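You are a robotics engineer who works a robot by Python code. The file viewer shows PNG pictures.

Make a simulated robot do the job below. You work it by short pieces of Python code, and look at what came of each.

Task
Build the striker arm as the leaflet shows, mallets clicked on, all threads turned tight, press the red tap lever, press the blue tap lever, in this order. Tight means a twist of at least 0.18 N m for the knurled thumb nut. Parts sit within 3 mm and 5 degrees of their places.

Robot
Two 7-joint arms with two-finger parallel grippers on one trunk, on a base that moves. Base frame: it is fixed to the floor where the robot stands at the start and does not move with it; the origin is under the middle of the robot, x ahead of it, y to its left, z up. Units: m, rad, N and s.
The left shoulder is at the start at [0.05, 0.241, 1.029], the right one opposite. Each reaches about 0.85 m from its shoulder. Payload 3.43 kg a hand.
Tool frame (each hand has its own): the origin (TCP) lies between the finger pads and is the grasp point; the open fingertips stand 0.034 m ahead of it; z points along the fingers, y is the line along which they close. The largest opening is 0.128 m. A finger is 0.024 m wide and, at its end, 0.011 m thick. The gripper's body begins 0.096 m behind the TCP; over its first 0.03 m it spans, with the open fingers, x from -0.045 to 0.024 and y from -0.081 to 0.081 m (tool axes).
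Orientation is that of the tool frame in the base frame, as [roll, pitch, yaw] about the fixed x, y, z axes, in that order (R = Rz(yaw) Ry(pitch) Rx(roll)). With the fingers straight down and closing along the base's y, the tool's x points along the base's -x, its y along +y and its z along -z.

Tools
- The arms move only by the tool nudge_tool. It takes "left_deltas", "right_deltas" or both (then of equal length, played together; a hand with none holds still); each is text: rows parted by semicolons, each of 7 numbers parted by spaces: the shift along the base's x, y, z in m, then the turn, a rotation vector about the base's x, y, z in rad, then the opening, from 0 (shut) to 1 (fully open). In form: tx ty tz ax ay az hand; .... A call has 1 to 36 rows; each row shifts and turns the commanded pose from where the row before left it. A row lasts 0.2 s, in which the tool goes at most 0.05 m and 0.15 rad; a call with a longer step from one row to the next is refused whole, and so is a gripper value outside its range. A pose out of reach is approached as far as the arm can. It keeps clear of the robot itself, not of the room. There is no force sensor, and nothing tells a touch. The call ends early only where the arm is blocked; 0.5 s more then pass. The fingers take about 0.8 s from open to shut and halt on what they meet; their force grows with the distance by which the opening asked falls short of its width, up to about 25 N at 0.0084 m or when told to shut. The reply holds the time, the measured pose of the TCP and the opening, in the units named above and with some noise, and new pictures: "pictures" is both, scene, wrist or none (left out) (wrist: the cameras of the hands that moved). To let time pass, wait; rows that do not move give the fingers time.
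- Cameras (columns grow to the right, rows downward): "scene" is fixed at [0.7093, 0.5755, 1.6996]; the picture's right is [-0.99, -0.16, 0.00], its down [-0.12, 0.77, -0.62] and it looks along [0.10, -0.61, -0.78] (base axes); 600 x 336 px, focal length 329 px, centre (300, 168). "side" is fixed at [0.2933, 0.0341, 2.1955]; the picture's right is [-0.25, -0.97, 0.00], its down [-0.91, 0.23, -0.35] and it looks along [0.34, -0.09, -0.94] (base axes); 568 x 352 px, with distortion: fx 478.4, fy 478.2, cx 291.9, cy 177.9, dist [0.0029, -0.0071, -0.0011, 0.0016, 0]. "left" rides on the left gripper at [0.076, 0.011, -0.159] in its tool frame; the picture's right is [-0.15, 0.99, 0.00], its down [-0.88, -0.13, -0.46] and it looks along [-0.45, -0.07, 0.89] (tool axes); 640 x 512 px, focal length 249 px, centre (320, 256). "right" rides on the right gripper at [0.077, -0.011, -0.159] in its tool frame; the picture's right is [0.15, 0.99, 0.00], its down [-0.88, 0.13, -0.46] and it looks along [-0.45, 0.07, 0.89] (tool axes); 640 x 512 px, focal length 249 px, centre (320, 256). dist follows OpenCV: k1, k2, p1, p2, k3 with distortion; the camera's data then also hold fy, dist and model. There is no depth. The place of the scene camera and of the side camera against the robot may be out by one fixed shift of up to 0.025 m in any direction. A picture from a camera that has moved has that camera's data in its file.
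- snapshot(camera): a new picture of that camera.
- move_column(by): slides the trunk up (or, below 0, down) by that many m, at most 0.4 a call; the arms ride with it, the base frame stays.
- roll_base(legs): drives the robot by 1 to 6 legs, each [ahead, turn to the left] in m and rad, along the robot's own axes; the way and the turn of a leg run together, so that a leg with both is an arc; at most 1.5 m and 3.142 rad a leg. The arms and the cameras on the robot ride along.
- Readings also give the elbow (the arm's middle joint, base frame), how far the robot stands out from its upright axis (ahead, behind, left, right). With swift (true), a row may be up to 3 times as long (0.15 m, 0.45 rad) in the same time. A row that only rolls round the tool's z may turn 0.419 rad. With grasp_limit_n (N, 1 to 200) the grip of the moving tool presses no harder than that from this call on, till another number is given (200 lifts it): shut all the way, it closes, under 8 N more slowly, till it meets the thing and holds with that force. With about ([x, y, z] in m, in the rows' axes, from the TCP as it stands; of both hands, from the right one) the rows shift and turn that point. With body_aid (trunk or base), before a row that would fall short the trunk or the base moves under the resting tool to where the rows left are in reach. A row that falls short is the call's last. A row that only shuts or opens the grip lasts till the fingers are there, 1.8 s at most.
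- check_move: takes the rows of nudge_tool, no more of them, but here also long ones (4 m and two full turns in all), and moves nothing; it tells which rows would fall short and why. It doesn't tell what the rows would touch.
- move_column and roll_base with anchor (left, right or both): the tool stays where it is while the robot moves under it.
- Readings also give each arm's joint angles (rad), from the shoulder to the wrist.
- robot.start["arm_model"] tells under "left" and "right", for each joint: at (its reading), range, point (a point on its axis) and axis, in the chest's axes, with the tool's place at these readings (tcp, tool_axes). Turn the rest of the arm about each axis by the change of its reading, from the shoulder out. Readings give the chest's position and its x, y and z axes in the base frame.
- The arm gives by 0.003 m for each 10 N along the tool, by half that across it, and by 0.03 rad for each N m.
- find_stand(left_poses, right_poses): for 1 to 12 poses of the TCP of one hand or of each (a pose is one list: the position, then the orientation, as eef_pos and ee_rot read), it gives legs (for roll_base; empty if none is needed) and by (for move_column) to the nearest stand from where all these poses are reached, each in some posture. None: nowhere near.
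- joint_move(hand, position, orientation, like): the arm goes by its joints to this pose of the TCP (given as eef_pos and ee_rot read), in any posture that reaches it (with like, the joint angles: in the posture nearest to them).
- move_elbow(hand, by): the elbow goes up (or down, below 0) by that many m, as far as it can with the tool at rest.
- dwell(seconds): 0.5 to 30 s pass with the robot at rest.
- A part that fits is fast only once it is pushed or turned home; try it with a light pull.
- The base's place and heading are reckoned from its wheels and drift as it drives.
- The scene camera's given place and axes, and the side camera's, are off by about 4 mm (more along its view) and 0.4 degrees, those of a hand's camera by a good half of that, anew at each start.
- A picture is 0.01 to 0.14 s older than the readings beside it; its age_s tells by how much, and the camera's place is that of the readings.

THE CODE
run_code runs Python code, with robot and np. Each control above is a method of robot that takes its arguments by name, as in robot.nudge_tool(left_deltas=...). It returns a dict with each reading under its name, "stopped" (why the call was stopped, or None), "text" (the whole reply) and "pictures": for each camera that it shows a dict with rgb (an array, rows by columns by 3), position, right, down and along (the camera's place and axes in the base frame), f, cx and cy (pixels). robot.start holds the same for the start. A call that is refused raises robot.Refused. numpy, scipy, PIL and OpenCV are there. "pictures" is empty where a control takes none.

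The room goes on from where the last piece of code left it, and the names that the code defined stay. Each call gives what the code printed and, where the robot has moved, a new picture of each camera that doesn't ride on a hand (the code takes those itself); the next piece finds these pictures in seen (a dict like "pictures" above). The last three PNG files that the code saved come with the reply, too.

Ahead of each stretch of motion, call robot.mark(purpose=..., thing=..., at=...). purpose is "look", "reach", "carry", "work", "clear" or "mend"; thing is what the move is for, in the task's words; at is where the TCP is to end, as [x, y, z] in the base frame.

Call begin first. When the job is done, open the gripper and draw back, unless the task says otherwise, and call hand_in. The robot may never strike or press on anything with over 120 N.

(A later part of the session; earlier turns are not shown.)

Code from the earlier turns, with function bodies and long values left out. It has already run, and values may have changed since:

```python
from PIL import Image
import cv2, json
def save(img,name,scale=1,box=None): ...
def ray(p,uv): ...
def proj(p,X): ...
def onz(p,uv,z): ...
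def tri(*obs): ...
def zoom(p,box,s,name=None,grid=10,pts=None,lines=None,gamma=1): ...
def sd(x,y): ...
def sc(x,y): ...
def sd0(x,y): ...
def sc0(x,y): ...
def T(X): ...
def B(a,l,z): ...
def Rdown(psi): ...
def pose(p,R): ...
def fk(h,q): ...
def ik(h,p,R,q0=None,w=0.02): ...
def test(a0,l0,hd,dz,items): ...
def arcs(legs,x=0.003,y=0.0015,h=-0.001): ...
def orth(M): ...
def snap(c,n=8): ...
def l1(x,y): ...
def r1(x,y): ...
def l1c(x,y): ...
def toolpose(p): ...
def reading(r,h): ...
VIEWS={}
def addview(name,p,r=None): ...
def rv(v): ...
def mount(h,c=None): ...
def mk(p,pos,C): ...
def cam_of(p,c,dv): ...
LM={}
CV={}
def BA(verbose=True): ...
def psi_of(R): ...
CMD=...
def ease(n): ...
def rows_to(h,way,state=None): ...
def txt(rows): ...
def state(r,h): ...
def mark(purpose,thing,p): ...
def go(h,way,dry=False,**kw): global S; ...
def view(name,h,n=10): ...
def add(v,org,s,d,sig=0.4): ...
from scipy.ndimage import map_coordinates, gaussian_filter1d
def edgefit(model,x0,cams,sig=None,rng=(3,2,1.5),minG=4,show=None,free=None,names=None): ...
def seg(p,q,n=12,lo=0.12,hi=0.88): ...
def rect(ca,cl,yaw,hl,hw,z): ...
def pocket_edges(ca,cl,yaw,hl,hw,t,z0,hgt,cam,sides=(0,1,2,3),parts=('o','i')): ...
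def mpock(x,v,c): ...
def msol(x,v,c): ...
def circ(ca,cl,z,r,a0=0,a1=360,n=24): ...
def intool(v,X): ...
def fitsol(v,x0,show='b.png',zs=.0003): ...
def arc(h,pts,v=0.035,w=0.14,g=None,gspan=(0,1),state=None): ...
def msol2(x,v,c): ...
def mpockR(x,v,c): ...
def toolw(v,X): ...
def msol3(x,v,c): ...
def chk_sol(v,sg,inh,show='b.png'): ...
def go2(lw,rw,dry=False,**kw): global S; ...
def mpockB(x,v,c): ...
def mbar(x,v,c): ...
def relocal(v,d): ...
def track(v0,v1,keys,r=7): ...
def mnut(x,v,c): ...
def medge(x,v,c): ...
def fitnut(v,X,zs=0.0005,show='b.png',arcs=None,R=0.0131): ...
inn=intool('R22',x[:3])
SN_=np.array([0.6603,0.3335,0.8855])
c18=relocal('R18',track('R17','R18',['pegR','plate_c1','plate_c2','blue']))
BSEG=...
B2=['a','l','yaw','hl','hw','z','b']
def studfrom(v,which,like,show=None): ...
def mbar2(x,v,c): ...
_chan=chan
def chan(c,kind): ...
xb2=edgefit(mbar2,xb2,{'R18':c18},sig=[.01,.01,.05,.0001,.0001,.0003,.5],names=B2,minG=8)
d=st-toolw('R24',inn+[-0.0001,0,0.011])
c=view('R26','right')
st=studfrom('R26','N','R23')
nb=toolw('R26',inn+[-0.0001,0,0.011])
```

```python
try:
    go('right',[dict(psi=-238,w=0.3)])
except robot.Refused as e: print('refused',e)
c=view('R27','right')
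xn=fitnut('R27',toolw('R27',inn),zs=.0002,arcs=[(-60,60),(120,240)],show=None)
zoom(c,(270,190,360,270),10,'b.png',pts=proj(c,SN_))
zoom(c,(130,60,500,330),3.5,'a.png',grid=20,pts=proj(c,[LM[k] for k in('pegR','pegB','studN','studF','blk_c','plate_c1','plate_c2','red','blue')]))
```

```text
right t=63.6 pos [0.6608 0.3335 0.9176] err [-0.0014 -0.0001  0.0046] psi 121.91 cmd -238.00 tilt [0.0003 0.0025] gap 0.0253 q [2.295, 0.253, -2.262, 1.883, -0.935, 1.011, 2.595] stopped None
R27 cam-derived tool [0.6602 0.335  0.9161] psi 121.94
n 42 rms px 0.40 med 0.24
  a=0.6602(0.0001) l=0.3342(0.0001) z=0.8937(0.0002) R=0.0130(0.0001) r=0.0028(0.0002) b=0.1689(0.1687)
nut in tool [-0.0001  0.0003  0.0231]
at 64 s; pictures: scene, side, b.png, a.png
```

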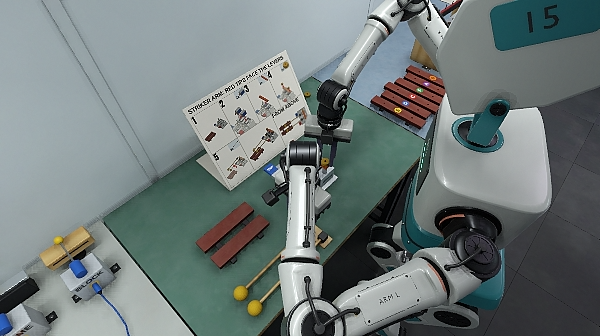

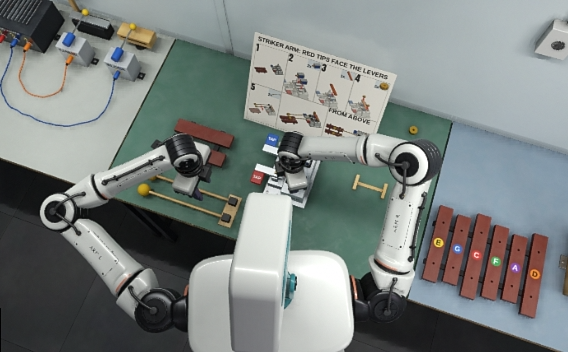

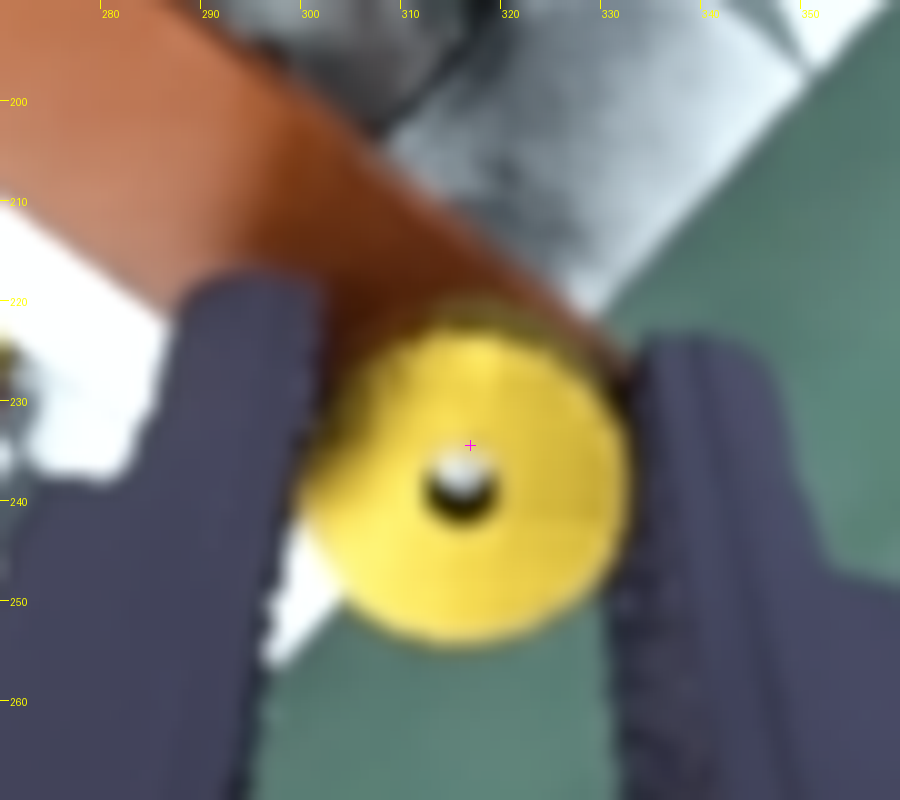

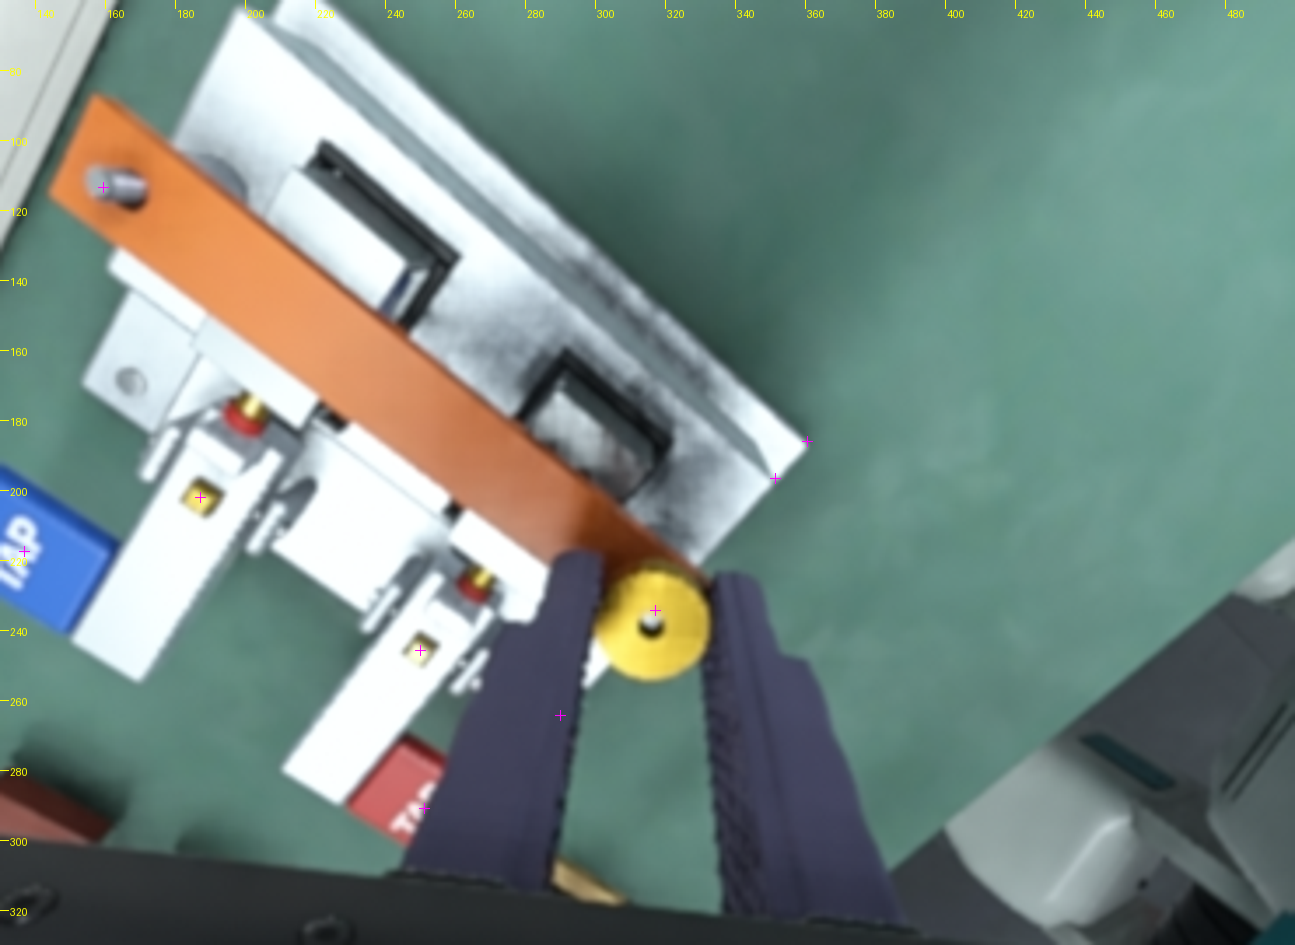

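```python
go('right',[dict(g=0.035,d=[0,0,0.002],n=1,gnow=True),dict(n=2),dict(psi=77,w=0.4)])
c=view('R28','right'); st=studfrom('R28','N','R23')
def nutz(v,st,z0,show='a.png',arcs=[(-75,75),(105,255)]):
    x=fitnut(v,[st[0],st[1],z0],zs=.0001,arcs=arcs,show=show)
    o=CV[v]['position']; d=x[:3]-o; t=((st[:2]-o[:2])@d[:2])/(d[:2]@d[:2]); X=o+t*d
    print('nut top above bar %.4f'%(X[2]-(st[2]-0.011)),'z',X[2],'side miss',X[:2]-st[:2],'in tool',intool(v,X)); return X
X=nutz('R28',st,0.893)
zoom(c,(270,190,360,270),10,'b.png',pts=proj(c,st))
```

```text
right t=67.6 pos [0.6612 0.3335 0.9174] err [-0.001  -0.0001  0.0024] psi 76.99 cmd 77.00 tilt [-0.0032 -0.0023] gap 0.0354 q [1.801, 0.456, -1.693, 1.88, -1.377, 1.491, -2.686] stopped None
R28 cam-derived tool [0.6607 0.3345 0.9164] psi 76.90
n 53 rms px 0.51 med 0.23
  a=0.7286(0.0002) l=0.3346(0.0002) yaw=0.0141(0.0014) hl=0.0800(0.0001) hw=0.0110(0.0001) z=0.8750(0.0005) b=-0.7265(0.1469)
n 48 rms px 0.35 med 0.20
  a=0.6605(0.0001) l=0.3338(0.0001) z=0.8930(0.0001) R=0.0130(0.0001) r=0.0026(0.0002) b=0.1983(0.1604)
nut in tool [0.0003 0.0004 0.0239]
nut top above bar 0.0165 z 0.8915382928515125 side miss [-0.0004  0.    ] in tool [-0.0003  0.0004  0.0254]
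at 68 s; pictures: scene, side, a.png, b.png
```

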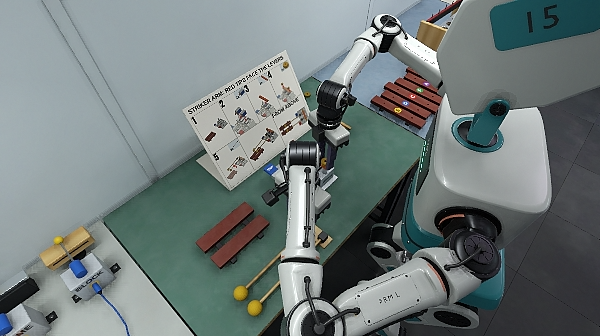

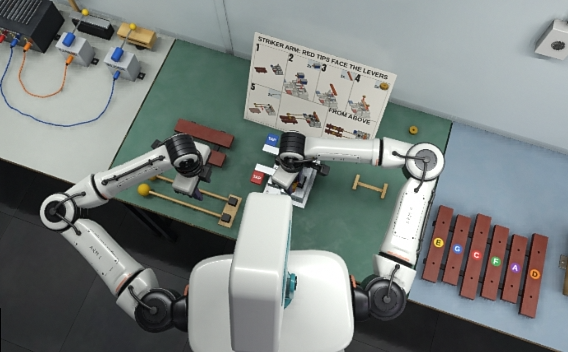

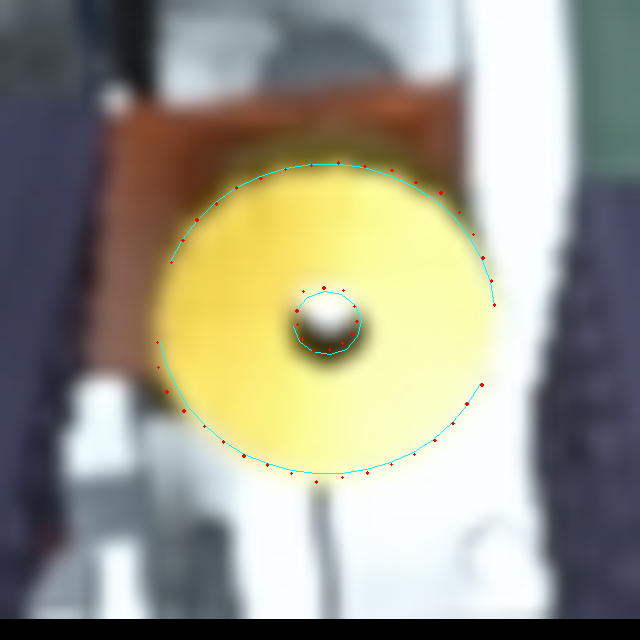

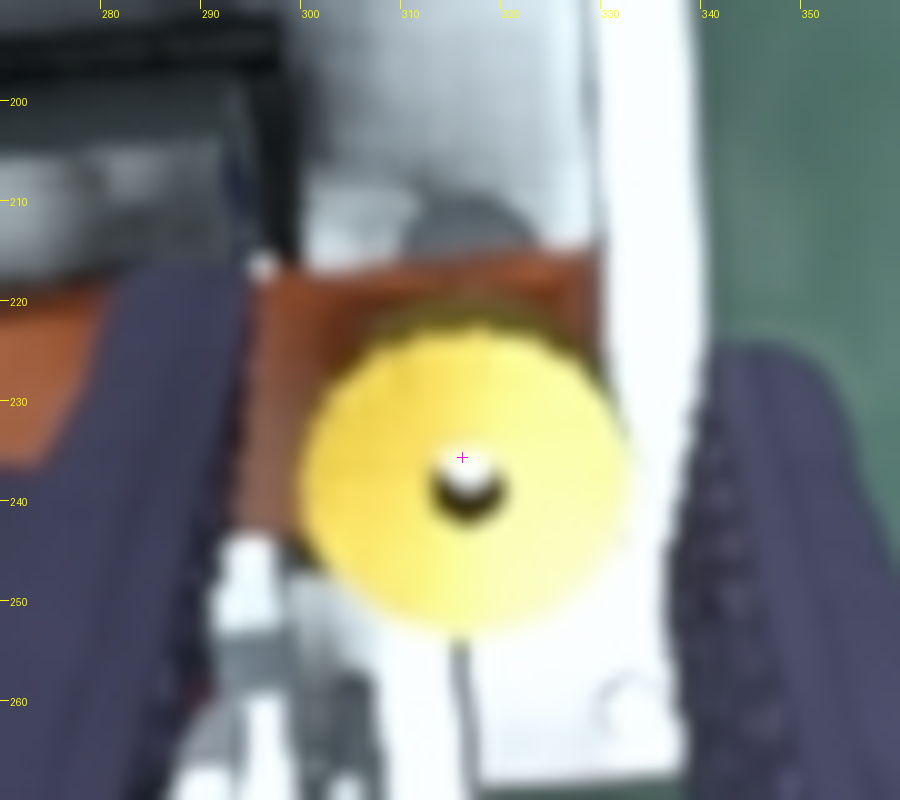

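```python
X26=nutz('R26',studfrom('R26','N','R23'),0.893,show=None)
def stroke(hi,lo,g=0.0215,dz=-0.001,d=(0,0)):
    go('right',[dict(g=g,n=1),dict(d=[d[0],d[1],dz],n=1),dict(psi=lo,w=0.4)])
def unwind(hi,dz=0):
    go('right',[dict(g=0.034,n=1),dict(psi=hi,w=0.4)])
stroke(77,-238,dz=-0.0015)
c=view('R29','right'); a=zoom(c,(285,205,350,265),10)
unwind(77)
c=view('R30','right'); st=studfrom('R30','N','R23'); X=nutz('R30',st,0.892,show=None); b=zoom(c,(285,205,350,265),10,pts=proj(c,st))
Image.fromarray(np.hstack([np.array(a),np.array(b)])).save('a.png')
```

```text
n 54 rms px 0.53 med 0.23
  a=0.7287(0.0002) l=0.3343(0.0002) yaw=0.0132(0.0014) hl=0.0799(0.0001) hw=0.0110(0.0001) z=0.8742(0.0004) b=-0.8894(0.1266)
n 48 rms px 0.36 med 0.20
  a=0.6610(0.0001) l=0.3336(0.0001) z=0.8930(0.0001) R=0.0130(0.0001) r=0.0025(0.0002) b=0.1905(0.1635)
nut in tool [-0.     -0.0003  0.0241]
nut top above bar 0.0176 z 0.8918135908052924 side miss [-0.  0.] in tool [-0.0005 -0.0002  0.0252]
right t=71.8 pos [0.6607 0.3333 0.9152] err [-0.0015 -0.0003  0.0017] psi 121.85 cmd -238.00 tilt [-0.0048  0.0029] gap 0.0252 q [2.278, 0.267, -2.246, 1.885, -0.955, 1.023, 2.608] stopped None
R29 cam-derived tool [0.6603 0.3353 0.9144] psi 121.80
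right t=75.9 pos [0.661  0.3337 0.9157] err [-0.0012  0.0001  0.0022] psi 77.04 cmd 77.00 tilt [-0.0019  0.0035] gap 0.0342 q [1.803, 0.456, -1.7, 1.881, -1.379, 1.48, -2.688] stopped None
R30 cam-derived tool [0.6611 0.3347 0.9155] psi 76.98
n 55 rms px 0.58 med 0.23
  a=0.7286(0.0002) l=0.3344(0.0002) yaw=0.0121(0.0015) hl=0.0800(0.0001) hw=0.0110(0.0001) z=0.8746(0.0004) b=-0.7829(0.1249)
n 48 rms px 0.34 med 0.22
  a=0.6607(0.0001) l=0.3333(0.0001) z=0.8920(0.0001) R=0.0130(0.0001) r=0.0026(0.0002) b=0.1695(0.1660)
nut in tool [0.001  0.     0.0236]
nut top above bar 0.0152 z 0.8898096519626484 side miss [-0.0002  0.    ] in tool [0.0001 0.0001 0.0258]
at 76 s; pictures: scene, side, a.png
```

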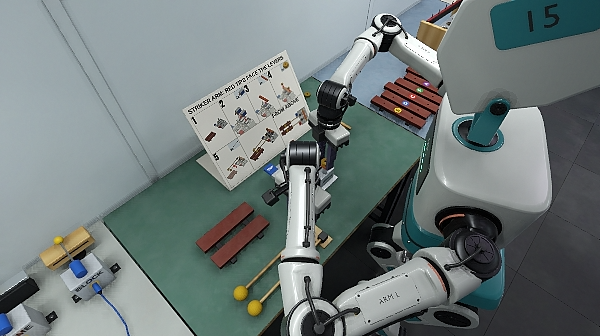

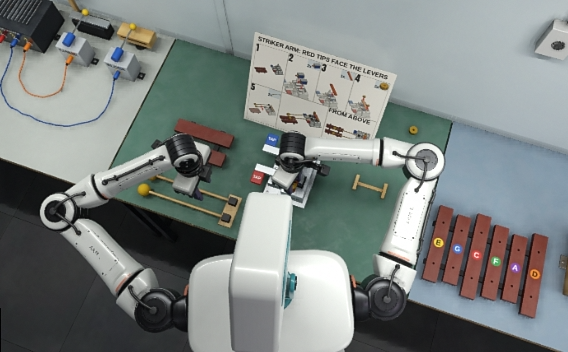

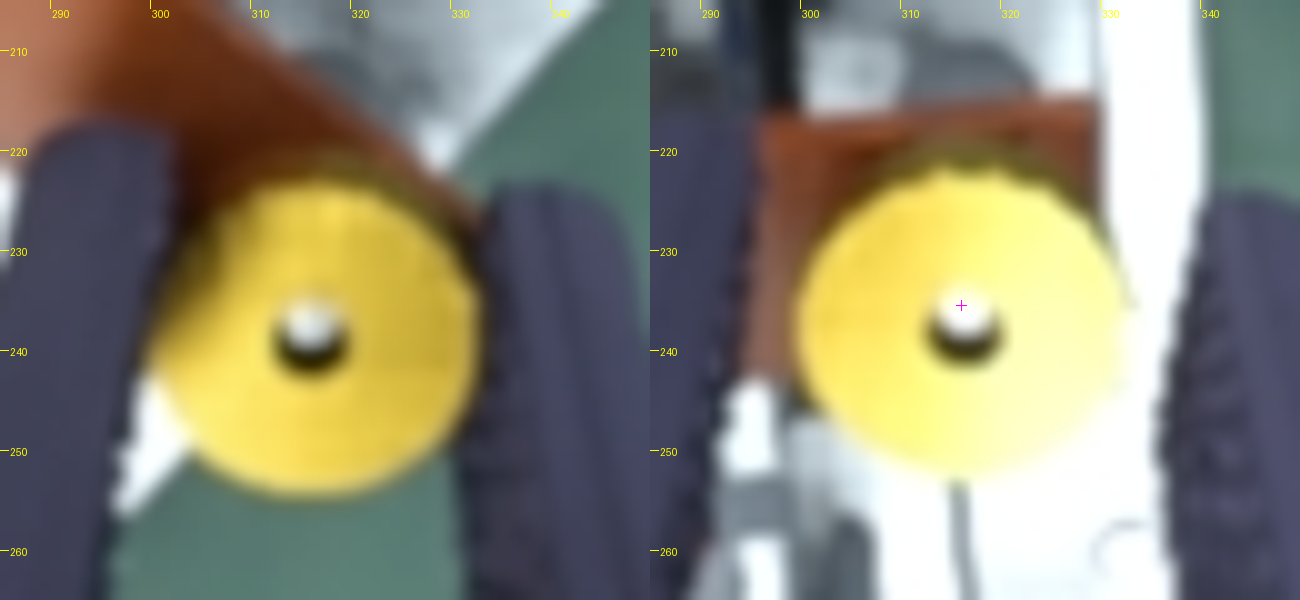

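```python
ims=[]
for i in range(2):
    stroke(77,-238,dz=-0.0012)
    c=view(f'Ra{i}','right'); a=zoom(c,(285,205,350,265),8)
    unwind(77)
    v=f'Rb{i}'; c=view(v,'right'); st=studfrom(v,'N','R23'); X=nutz(v,st,X[2]-0.001,show=None); b=zoom(c,(285,205,350,265),8,pts=proj(c,st))
    ims.append(np.hstack([np.array(a),np.array(b)]))
Image.fromarray(np.vstack(ims)).save('a.png')
```

```text
right t=79.9 pos [0.6596 0.3329 0.9143] err [-0.0026 -0.0007  0.002 ] psi 121.68 cmd -238.00 tilt [-0.0053 -0.0021] gap 0.0247 q [2.25, 0.281, -2.215, 1.878, -0.984, 1.054, 2.628] stopped None
Ra0 cam-derived tool [0.66   0.3362 0.914 ] psi 121.71
right t=84.0 pos [0.6614 0.3326 0.9133] err [-0.0008 -0.001   0.001 ] psi 77.16 cmd 77.00 tilt [-0.0037 -0.0002] gap 0.0345 q [1.78, 0.457, -1.681, 1.885, -1.396, 1.496, -2.684] stopped None
Rb0 cam-derived tool [0.6603 0.3339 0.9135] psi 77.19
n 52 rms px 0.62 med 0.21
  a=0.7287(0.0002) l=0.3338(0.0002) yaw=0.0141(0.0014) hl=0.0800(0.0001) hw=0.0110(0.0001) z=0.8745(0.0004) b=-0.8133(0.1237)
n 48 rms px 0.30 med 0.16
  a=0.6610(0.0001) l=0.3339(0.0001) z=0.8888(0.0001) R=0.0131(0.0001) r=0.0029(0.0002) b=0.2441(0.1532)
nut in tool [-0.0007 -0.0001  0.0246]
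nut top above bar 0.0151 z 0.8896746196247894 side miss [-0.0002  0.    ] in tool [-0.0003 -0.0001  0.0237]
right t=88.3 pos [0.6611 0.3325 0.9116] err [-0.0011 -0.0011  0.0005] psi 121.68 cmd -238.00 tilt [-0.0007  0.0042] gap 0.0251 q [2.238, 0.288, -2.206, 1.887, -1.011, 1.051, 2.646] stopped None
Ra1 cam-derived tool [0.6608 0.3337 0.913 ] psi 121.70
right t=92.4 pos [0.6604 0.3333 0.9134] err [-0.0018 -0.0003  0.0023] psi 77.22 cmd 77.00 tilt [0.0008 0.0008] gap 0.0345 q [1.782, 0.456, -1.686, 1.883, -1.396, 1.494, -2.684] stopped None
Rb1 cam-derived tool [0.6627 0.3345 0.9131] psi 77.11
n 51 rms px 0.50 med 0.18
  a=0.7290(0.0002) l=0.3344(0.0002) yaw=0.0162(0.0013) hl=0.0800(0.0001) hw=0.0110(0.0001) z=0.8749(0.0004) b=-0.7706(0.1422)
n 48 rms px 0.31 med 0.20
  a=0.6611(0.0001) l=0.3342(0.0001) z=0.8887(0.0001) R=0.0131(0.0001) r=0.0030(0.0002) b=0.2159(0.1504)
nut in tool [-0.0002  0.0005  0.0246]
nut top above bar 0.0141 z 0.889028667151209 side miss [-0.0002  0.    ] in tool [-0.0001  0.0005  0.0242]
at 92 s; pictures: scene, side, a.png
```

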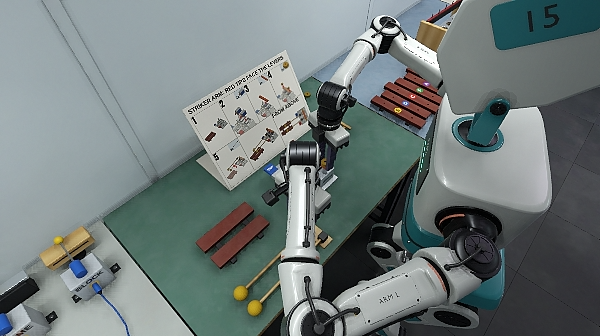

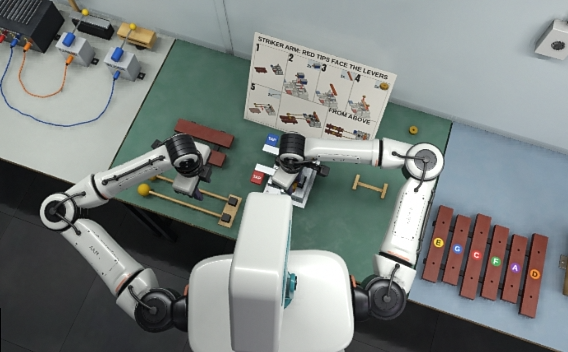

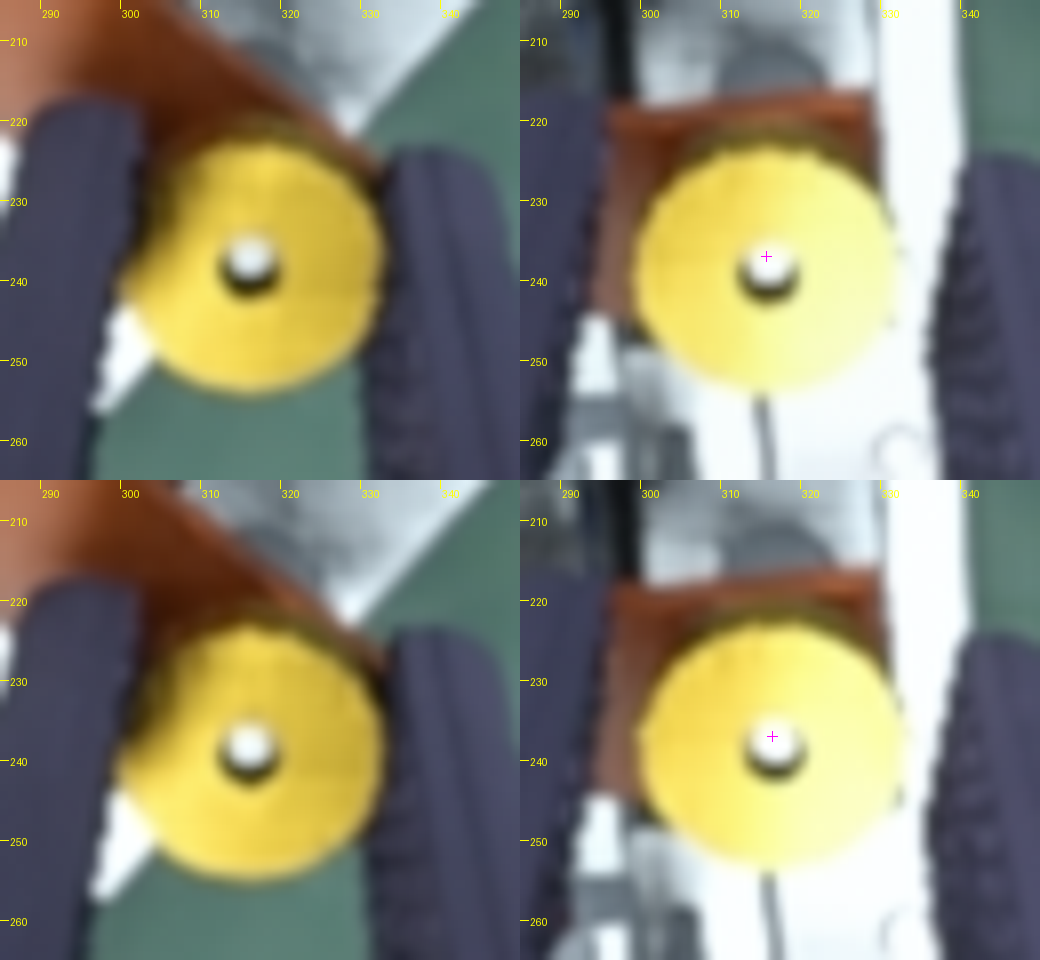

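```python
def crescent(v):
    c=CV[v]; im=c['rgb'].astype(float)[...,0]
    sub=im[232:246,311:322]; u0=311+np.argmin(cv2.blur(sub,(3,1)).min(0))
    pr=im[232:248,u0-1:u0+2].mean(1); ref=pr[-3:].mean()
    lin=(pr/ref)**2.2; return float(np.sum(np.clip(1-lin[np.argmin(pr)-4:],0,1)))
for v in('R26','R28','R30','Rb0','Rb1'): print(v,crescent(v))
ims=[]
for i in range(2,4):
    stroke(77,-238,dz=-0.0008)
    c=view(f'Ra{i}','right'); a=zoom(c,(285,205,350,265),8)
    unwind(77)
    v=f'Rb{i}'; c=view(v,'right'); st=studfrom(v,'N','R23'); X=nutz(v,st,X[2]-0.001,show=None); b=zoom(c,(285,205,350,265),8,pts=proj(c,st)); print('crescent',crescent(v))
    ims.append(np.hstack([np.array(a),np.array(b)]))
Image.fromarray(np.vstack(ims)).save('a.png')
```

```text
R26 5.120853014814111
R28 4.050100776859461
R30 3.498231279508602
Rb0 2.956673303409385
Rb1 2.6198924573262112
right t=97.1 pos [0.6607 0.3331 0.9112] err [-0.0015 -0.0005  0.0009] psi 121.74 cmd -238.00 tilt [ 0.0005 -0.002 ] gap 0.025 q [2.229, 0.291, -2.196, 1.883, -1.019, 1.066, 2.655] stopped None
Ra2 cam-derived tool [0.6607 0.3345 0.9114] psi 121.69
right t=101.4 pos [0.6607 0.3336 0.9122] err [-0.0015 -0.      0.0019] psi 77.04 cmd 77.00 tilt [-0.0045  0.001 ] gap 0.0343 q [1.782, 0.454, -1.688, 1.88, -1.393, 1.491, -2.684] stopped None
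Rb2 cam-derived tool [0.6617 0.3364 0.9123] psi 76.98
n 52 rms px 0.59 med 0.19
  a=0.7288(0.0002) l=0.3345(0.0002) yaw=0.0139(0.0015) hl=0.0800(0.0001) hw=0.0110(0.0001) z=0.8745(0.0004) b=-0.8084(0.1235)
n 48 rms px 0.31 med 0.19
  a=0.6611(0.0001) l=0.3345(0.0001) z=0.8880(0.0001) R=0.0131(0.0001) r=0.0028(0.0002) b=0.1851(0.1533)
nut in tool [ 0.0006 -0.0001  0.0242]
nut top above bar 0.0141 z 0.8885830158972324 side miss [-0.0001  0.    ] in tool [ 0.0008 -0.0001  0.0237]
crescent 2.340558894239008
right t=106.1 pos [0.6612 0.3326 0.9113] err [-0.001  -0.001   0.0018] psi 121.91 cmd -238.00 tilt [0.0008 0.0017] gap 0.0254 q [2.21, 0.305, -2.173, 1.887, -1.044, 1.084, 2.665] stopped None
Ra3 cam-derived tool [0.6613 0.3353 0.9113] psi 121.87
right t=110.4 pos [0.6613 0.3323 0.9109] err [-0.0009 -0.0013  0.0014] psi 76.93 cmd 77.00 tilt [-0.0033  0.0018] gap 0.0344 q [1.778, 0.459, -1.684, 1.885, -1.396, 1.491, -2.681] stopped None
Rb3 cam-derived tool [0.6612 0.3345 0.9107] psi 76.85
n 50 rms px 0.61 med 0.17
  a=0.7288(0.0002) l=0.3341(0.0002) yaw=0.0138(0.0014) hl=0.0800(0.0001) hw=0.0110(0.0001) z=0.8743(0.0004) b=-0.8433(0.1270)
n 48 rms px 0.30 med 0.19
  a=0.6612(0.0001) l=0.3339(0.0001) z=0.8876(0.0001) R=0.0131(0.0001) r=0.0028(0.0002) b=0.1914(0.1524)
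nut in tool [-0.0005  0.      0.0232]
nut top above bar 0.0133 z 0.8876778544852432 side miss [ 0. -0.] in tool [-0.0004  0.      0.0231]
crescent 2.4720127020376266
at 110 s; pictures: scene, side, a.png
```

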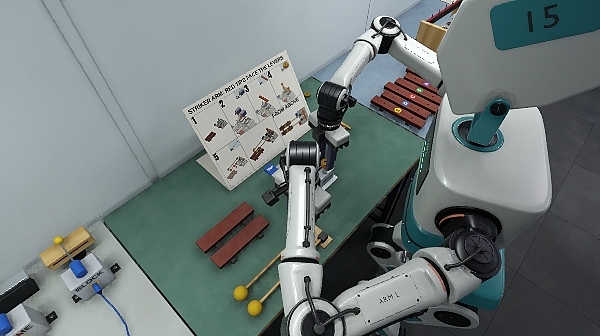

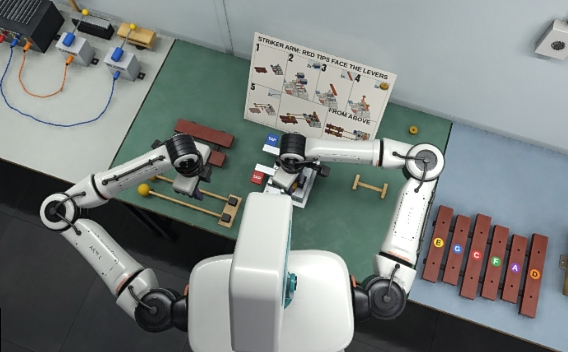

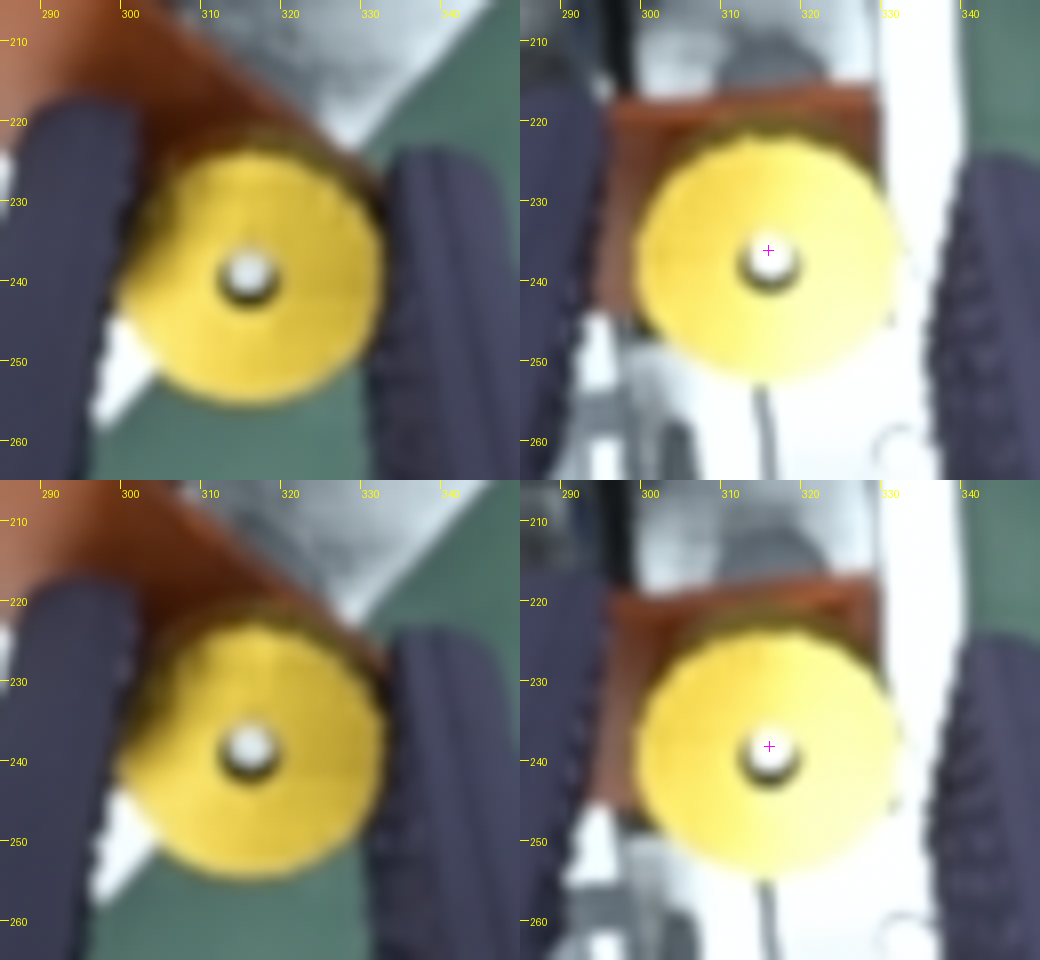

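```python
import io,contextlib
def quiet(f,*a,**k):
    with contextlib.redirect_stdout(io.StringIO()): return f(*a,**k)
def rim(v,X0,a0=105,a1=255):
    x=quiet(fitnut,v,X0,zs=.0001,arcs=[(-75,75),(105,255)],show=None); c=CV[v]; ps=psi_of(VIEWS[v]['tR'])
    an=np.arange(ps+a0,ps+a1,1.); rr=np.linspace(0.0105,0.0160,23); im=c['rgb'].astype(float)[...,:2].mean(2)
    P_=np.array([[x[0]+r*np.cos(np.radians(a)),x[1]+r*np.sin(np.radians(a)),x[2]] for r in rr for a in an]); uv=proj(c,P_)-.5
    U=map_coordinates(im,[uv[:,1],uv[:,0]],order=3).reshape(len(rr),-1); return an,U
rows=[]
for v,z in(('R22',0.794),('R26',.8918),('R28',.891),('R30',.890),('Rb0',.889),('Rb1',.8885),('Rb2',.888),('Rb3',.888),('Ra2',.888),('Ra3',.888)):
    X0=[0.8298,-0.004,z] if v=='R22' else [0.661,0.334,z]
    an,U=rim(v,X0,115,245); s=U[7:14].mean(0); s=s-gaussian_filter1d(s,8); w=np.hanning(len(s))
    F_={n:np.sum(s*w*np.exp(-1j*n*np.radians(an)))/w.sum()*2 for n in range(12,49)}
    top=sorted(F_,key=lambda n:-abs(F_[n]))[:3]; print(v,[(n,round(abs(F_[n]),1),int(np.degrees(np.angle(F_[n])))) for n in top])
    rows.append(np.clip(128+3*(U-gaussian_filter1d(U,10,axis=1)),0,255))
Image.fromarray(np.vstack(rows).astype(np.uint8)).resize((130*7,230*5),Image.BICUBIC).save('a.png')
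```

```text
R22 [(21, np.float64(4.3), -165), (20, np.float64(3.9), 34), (22, np.float64(3.9), -8)]
R26 [(20, np.float64(10.4), 2), (21, np.float64(10.4), 112), (19, np.float64(9.3), -105)]
R28 [(20, np.float64(9.7), -179), (19, np.float64(9.5), 76), (21, np.float64(8.4), -76)]
R30 [(19, np.float64(12.1), -146), (20, np.float64(12.0), -42), (18, np.float64(10.9), 112)]
Rb0 [(19, np.float64(9.1), -17), (20, np.float64(8.9), 85), (18, np.float64(8.1), -119)]
Rb1 [(13, np.float64(4.4), -39), (20, np.float64(4.4), -90), (14, np.float64(4.2), 67)]
Rb2 [(18, np.float64(9.3), 102), (19, np.float64(9.3), -160), (17, np.float64(8.7), 4)]
Rb3 [(20, np.float64(7.9), -11), (19, np.float64(7.5), -117), (21, np.float64(7.2), 94)]
Ra2 [(20, np.float64(4.8), -65), (19, np.float64(4.5), -134), (21, np.float64(4.3), 0)]
Ra3 [(20, np.float64(5.9), -30), (19, np.float64(5.6), -88), (21, np.float64(5.3), 28)]
Traceback (most recent call last):
  File "code58", line 17, in <module>
    Image.fromarray(np.vstack(rows).astype(np.uint8)).resize((130*7,230*5),Image.BICUBIC).save('a.png')
                    ~~~~~~~~~^^^^^^
ValueError: all the input array dimensions except for the concatenation axis must match exactly, but along dimension 1, the array at index 0 has size 131 and the array at index 1 has size 130
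at 110 s; pictures: none, as the robot has not moved
```

```python
def phase(v,X0):
    an,U=rim(v,X0,115,245); s=U[7:14].mean(0); s=s-gaussian_filter1d(s,8); w=np.hanning(len(s))
    z=np.sum(s*w*np.exp(-20j*np.radians(an)))/w.sum()*2; return round(abs(z),1),round(float(-np.degrees(np.angle(z))/20),2)
def yawinfo(v):
    p=VIEWS[v]; print(v,'psi-cmd %.2f'%((psi_of(p['tR'])-p['cmd']['psi']+180)%360-180),'knurl',phase(v,toolw(v,[0,0,0.0235])))
yawinfo('Rb3')
go('right',[dict(g=0.018,n=1)]); view('T0','right'); yawinfo('T0')
go('right',[dict(dpsi=-27,n=5)]); c=view('T1','right'); yawinfo('T1')
zoom(c,(280,200,355,270),12,'a.png')
```

```text
Rb3 psi-cmd -0.11 knurl (np.float64(7.9), 0.61)
right t=111.4 pos [0.6611 0.3323 0.9109] err [-0.0011 -0.0013  0.0014] psi 76.93 cmd 77.00 tilt [-0.0033  0.0018] gap 0.0244 q [1.778, 0.459, -1.684, 1.887, -1.396, 1.491, -2.681] stopped None
T0 psi-cmd -0.11 knurl (np.float64(7.2), 0.56)
right t=112.9 pos [0.6615 0.333  0.9109] err [-0.0007 -0.0006  0.0014] psi 49.94 cmd 50.00 tilt [-0.0006  0.0018] gap 0.0251 q [1.817, 0.454, -1.716, 1.883, -1.372, 1.466, -2.215] stopped None
T1 psi-cmd -0.10 knurl (np.float64(1.5), 5.86)
at 113 s; pictures: scene, side, a.png
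```

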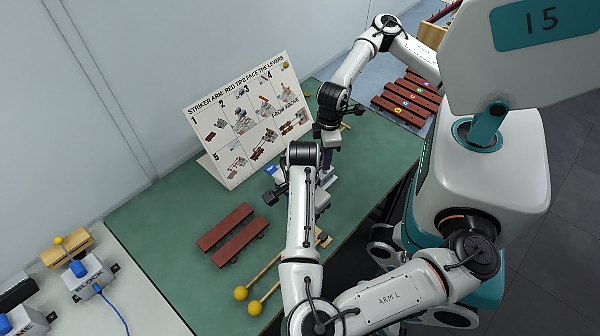

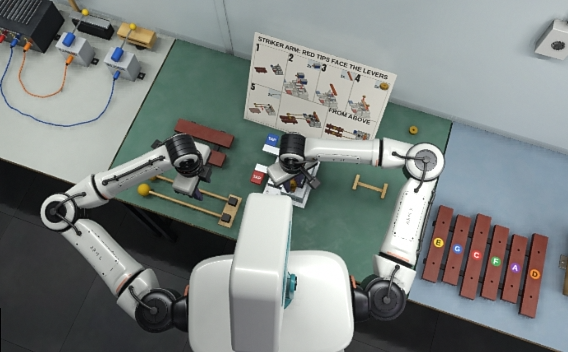

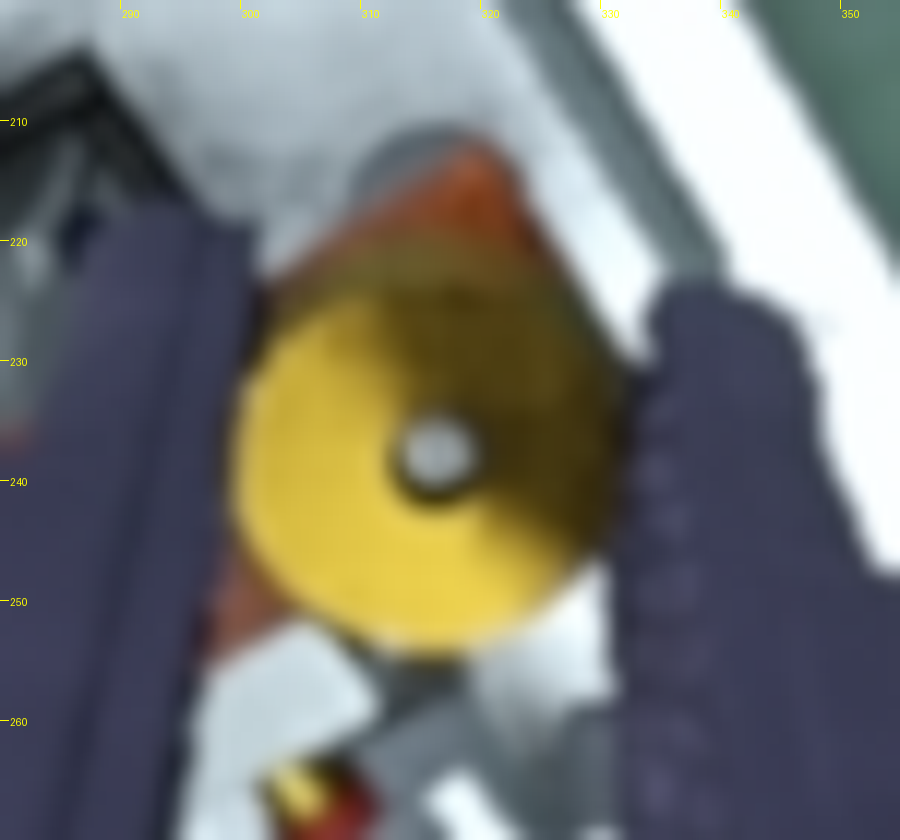

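```python
def rimfull(v,X0,n=30):
    x=quiet(fitnut,v,X0,zs=.0001,arcs=[(-75,75),(105,255)],show=None); c=CV[v]
    an=np.arange(0,360,1.); rr=np.linspace(0.0100,0.0165,n); im=c['rgb'].astype(float)
    P_=np.stack([x[0]+rr[:,None]*np.cos(np.radians(an)),x[1]+rr[:,None]*np.sin(np.radians(an)),np.full((n,360),x[2])],-1).reshape(-1,3); uv=proj(c,P_)-.5
    return np.stack([map_coordinates(im[...,i],[uv[:,1],uv[:,0]],order=3).reshape(n,-1) for i in range(3)],-1)
rows=[]
for v in('R26','R28','R30','Rb0','Rb1','Rb2','Rb3','T0','T1','R27','R29','Ra0','Ra1','Ra2','Ra3'):
    U=rimfull(v,toolw(v,[0,0,0.0235])); G_=np.log(U[...,:2].mean(2)+10)
    Hh=gaussian_filter1d(G_,1.5,axis=1,mode='wrap')-gaussian_filter1d(G_,7,axis=1,mode='wrap')
    rows.append(np.clip(128+1300*Hh,0,255)[4:26]); rows.append(np.zeros((1,360)))
Image.fromarray(np.vstack(rows).astype(np.uint8)).resize((1440,15*23*3),Image.BICUBIC).save('a.png')
```

```text
at 113 s; pictures: a.png
```

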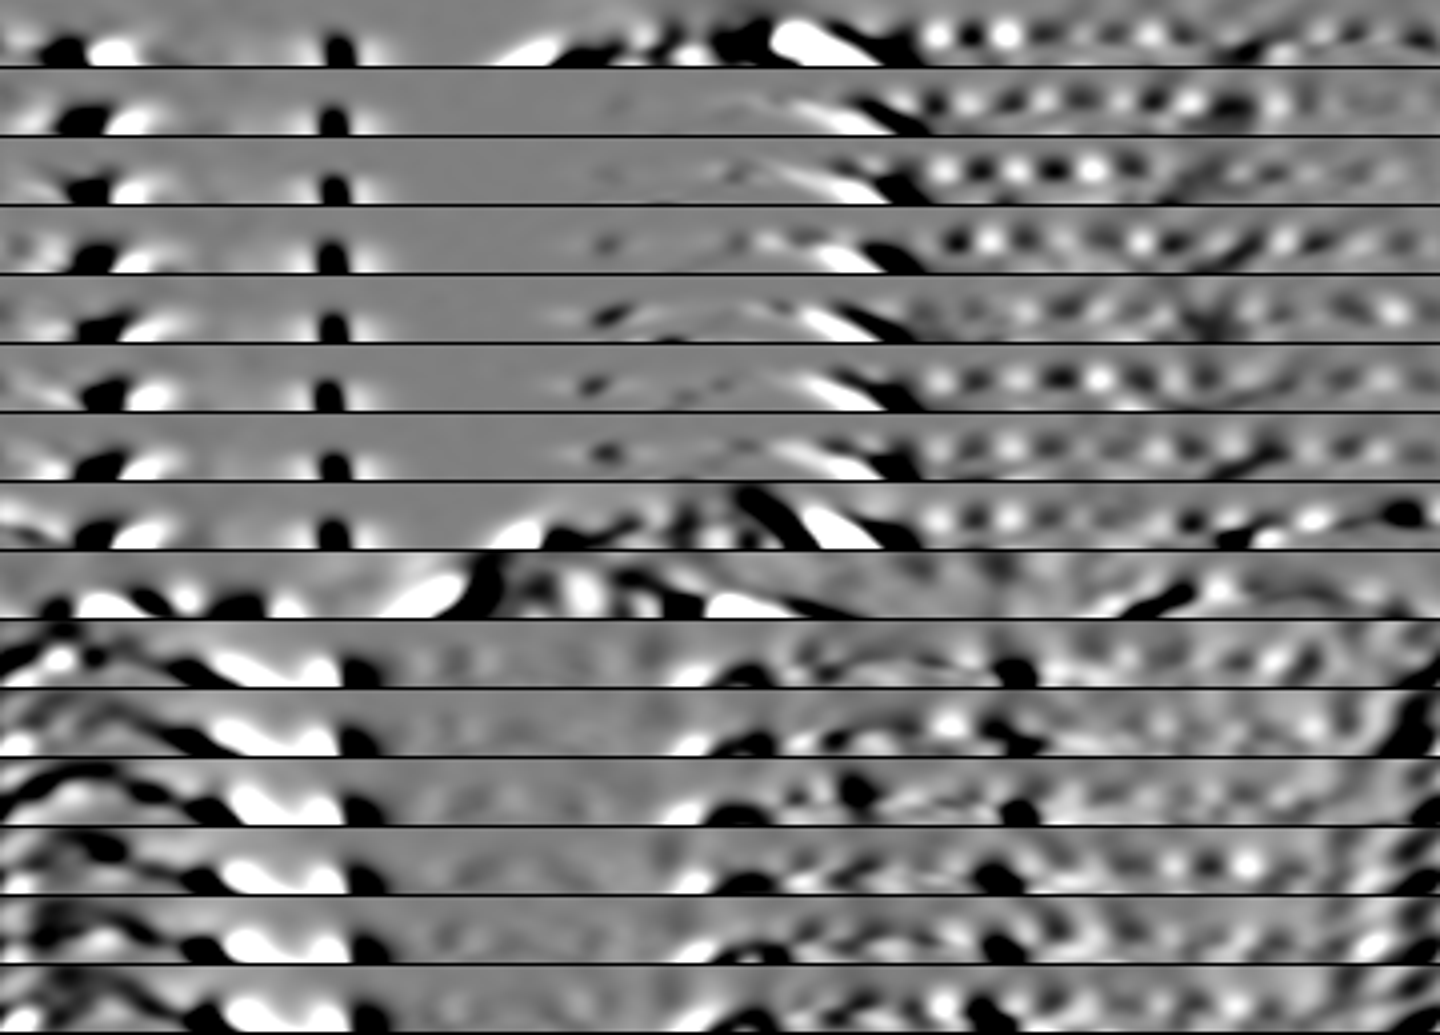

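```python
def strip(vs,name='a.png'):
    rows=[]
    for v in vs:
        U=rimfull(v,toolw(v,[0,0,0.0235])); G_=np.log(U[...,:2].mean(2)+10)
        Hh=gaussian_filter1d(G_,1.5,axis=1,mode='wrap')-gaussian_filter1d(G_,7,axis=1,mode='wrap')
        rows.append(np.clip(128+1300*Hh,0,255)[4:26]); rows.append(np.zeros((1,360)))
    Image.fromarray(np.vstack(rows).astype(np.uint8)).resize((1440,len(vs)*23*4),Image.BICUBIC).save(name)
go('right',[dict(dpsi=-54,n=7)]); c=view('T2','right'); yawinfo('T2')
go('right',[dict(dpsi=-9,n=2)]); c3=view('T3','right'); yawinfo('T3')
strip(['T2','T3'])
Image.fromarray(np.hstack([np.array(zoom(k,(285,205,350,265),10)) for k in(c,c3)])).save('b.png')
```

```text
right t=115.2 pos [0.6612 0.3326 0.9108] err [-0.001  -0.001   0.0013] psi -4.04 cmd -4.00 tilt [-0.0011 -0.0015] gap 0.0241 q [1.862, 0.445, -1.766, 1.883, -1.339, 1.428, -1.281] stopped None
T2 psi-cmd 0.00 knurl (np.float64(0.5), -5.7)
right t=116.0 pos [0.6592 0.3339 0.9107] err [-0.003   0.0003  0.0012] psi -13.03 cmd -13.00 tilt [ 0.0006 -0.0018] gap 0.025 q [1.869, 0.443, -1.773, 1.885, -1.335, 1.422, -1.124] stopped None
T3 psi-cmd -0.03 knurl (np.float64(1.8), -1.97)
at 116 s; pictures: scene, side, a.png, b.png
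```

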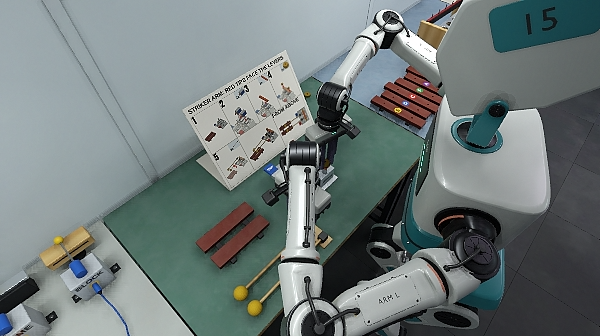

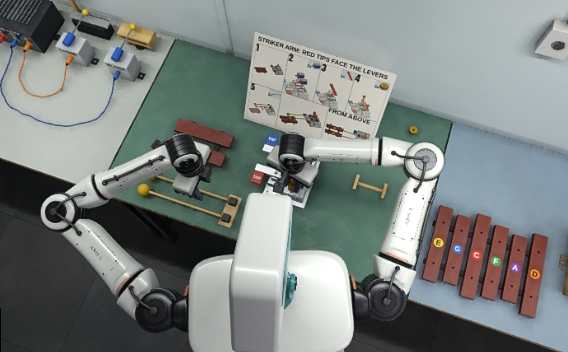

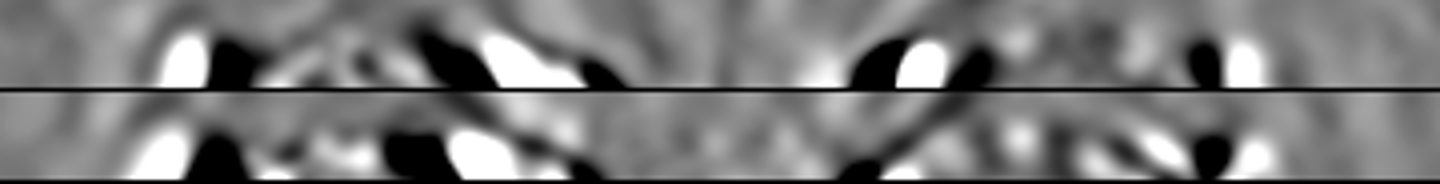

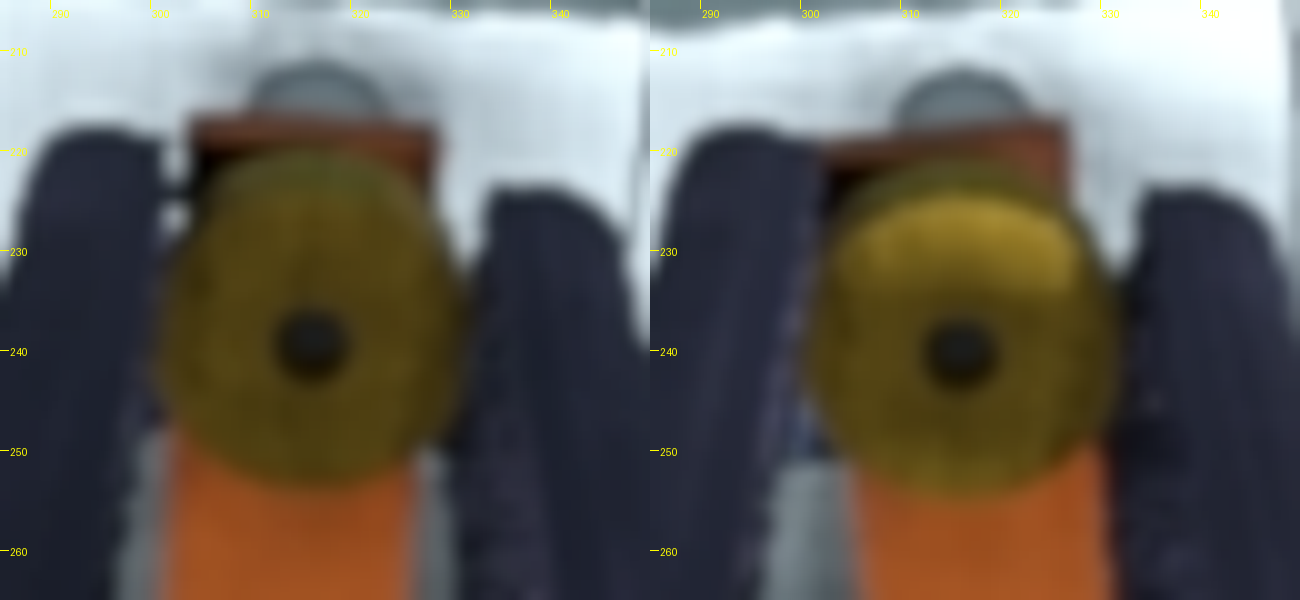

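```python
mark('clear','thumb nut',CMD['right']['p']+[0,0,0.035])
go('right',[dict(g=0.04,n=1),dict(d=[0,0,0.03],n=2)])
c=view('R31','right'); zoom(c,(270,170,370,260),10,'b.png')
mark('reach','second thumb nut',[0.9955,0.040,0.817])
go('right',arc('right',[(0.70,0.26,0.952,-12),(0.81,0.075,0.935,-9),(0.91,0.04,0.90,-7),(0.9955,0.0395,0.866,-6)]))
c=view('R32','right'); zoom(c,(0,0,640,400),2,'a.png',grid=40,pts=proj(c,LM['nut2']))
x=fitnut('R32',onz(c,proj(c,LM['nut2']),0.7925),show='c.png')
```

```text
right t=117.3 pos [0.6618 0.3342 0.9395] err [-0.0004  0.0006 -0.    ] psi -13.03 cmd -13.00 tilt [ 0.0006 -0.0018] gap 0.04 q [1.913, 0.445, -1.745, 1.868, -1.283, 1.461, -1.14] stopped None
R31 cam-derived tool [0.6615 0.3339 0.9406] psi -13.02
right t=121.1 pos [0.9938 0.0407 0.8651] err [-0.0017  0.0012 -0.0009] psi -6.04 cmd -6.00 tilt [-0.0011 -0.0005] gap 0.04 q [1.662, 0.719, -1.848, 0.688, -1.36, 1.489, -2.691] stopped None
R32 cam-derived tool [0.9942 0.0399 0.8663] psi -6.09
n 56 rms px 0.19 med 0.14
  a=0.9975(0.0002) l=0.0389(0.0001) z=0.7925(0.0005) R=0.0131(0.0002) r=0.0024(0.0002) b=0.2868(0.1511)
nut in tool [-0.0037 -0.001   0.0732]
at 121 s; pictures: scene, side, b.png, a.png, c.png
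```

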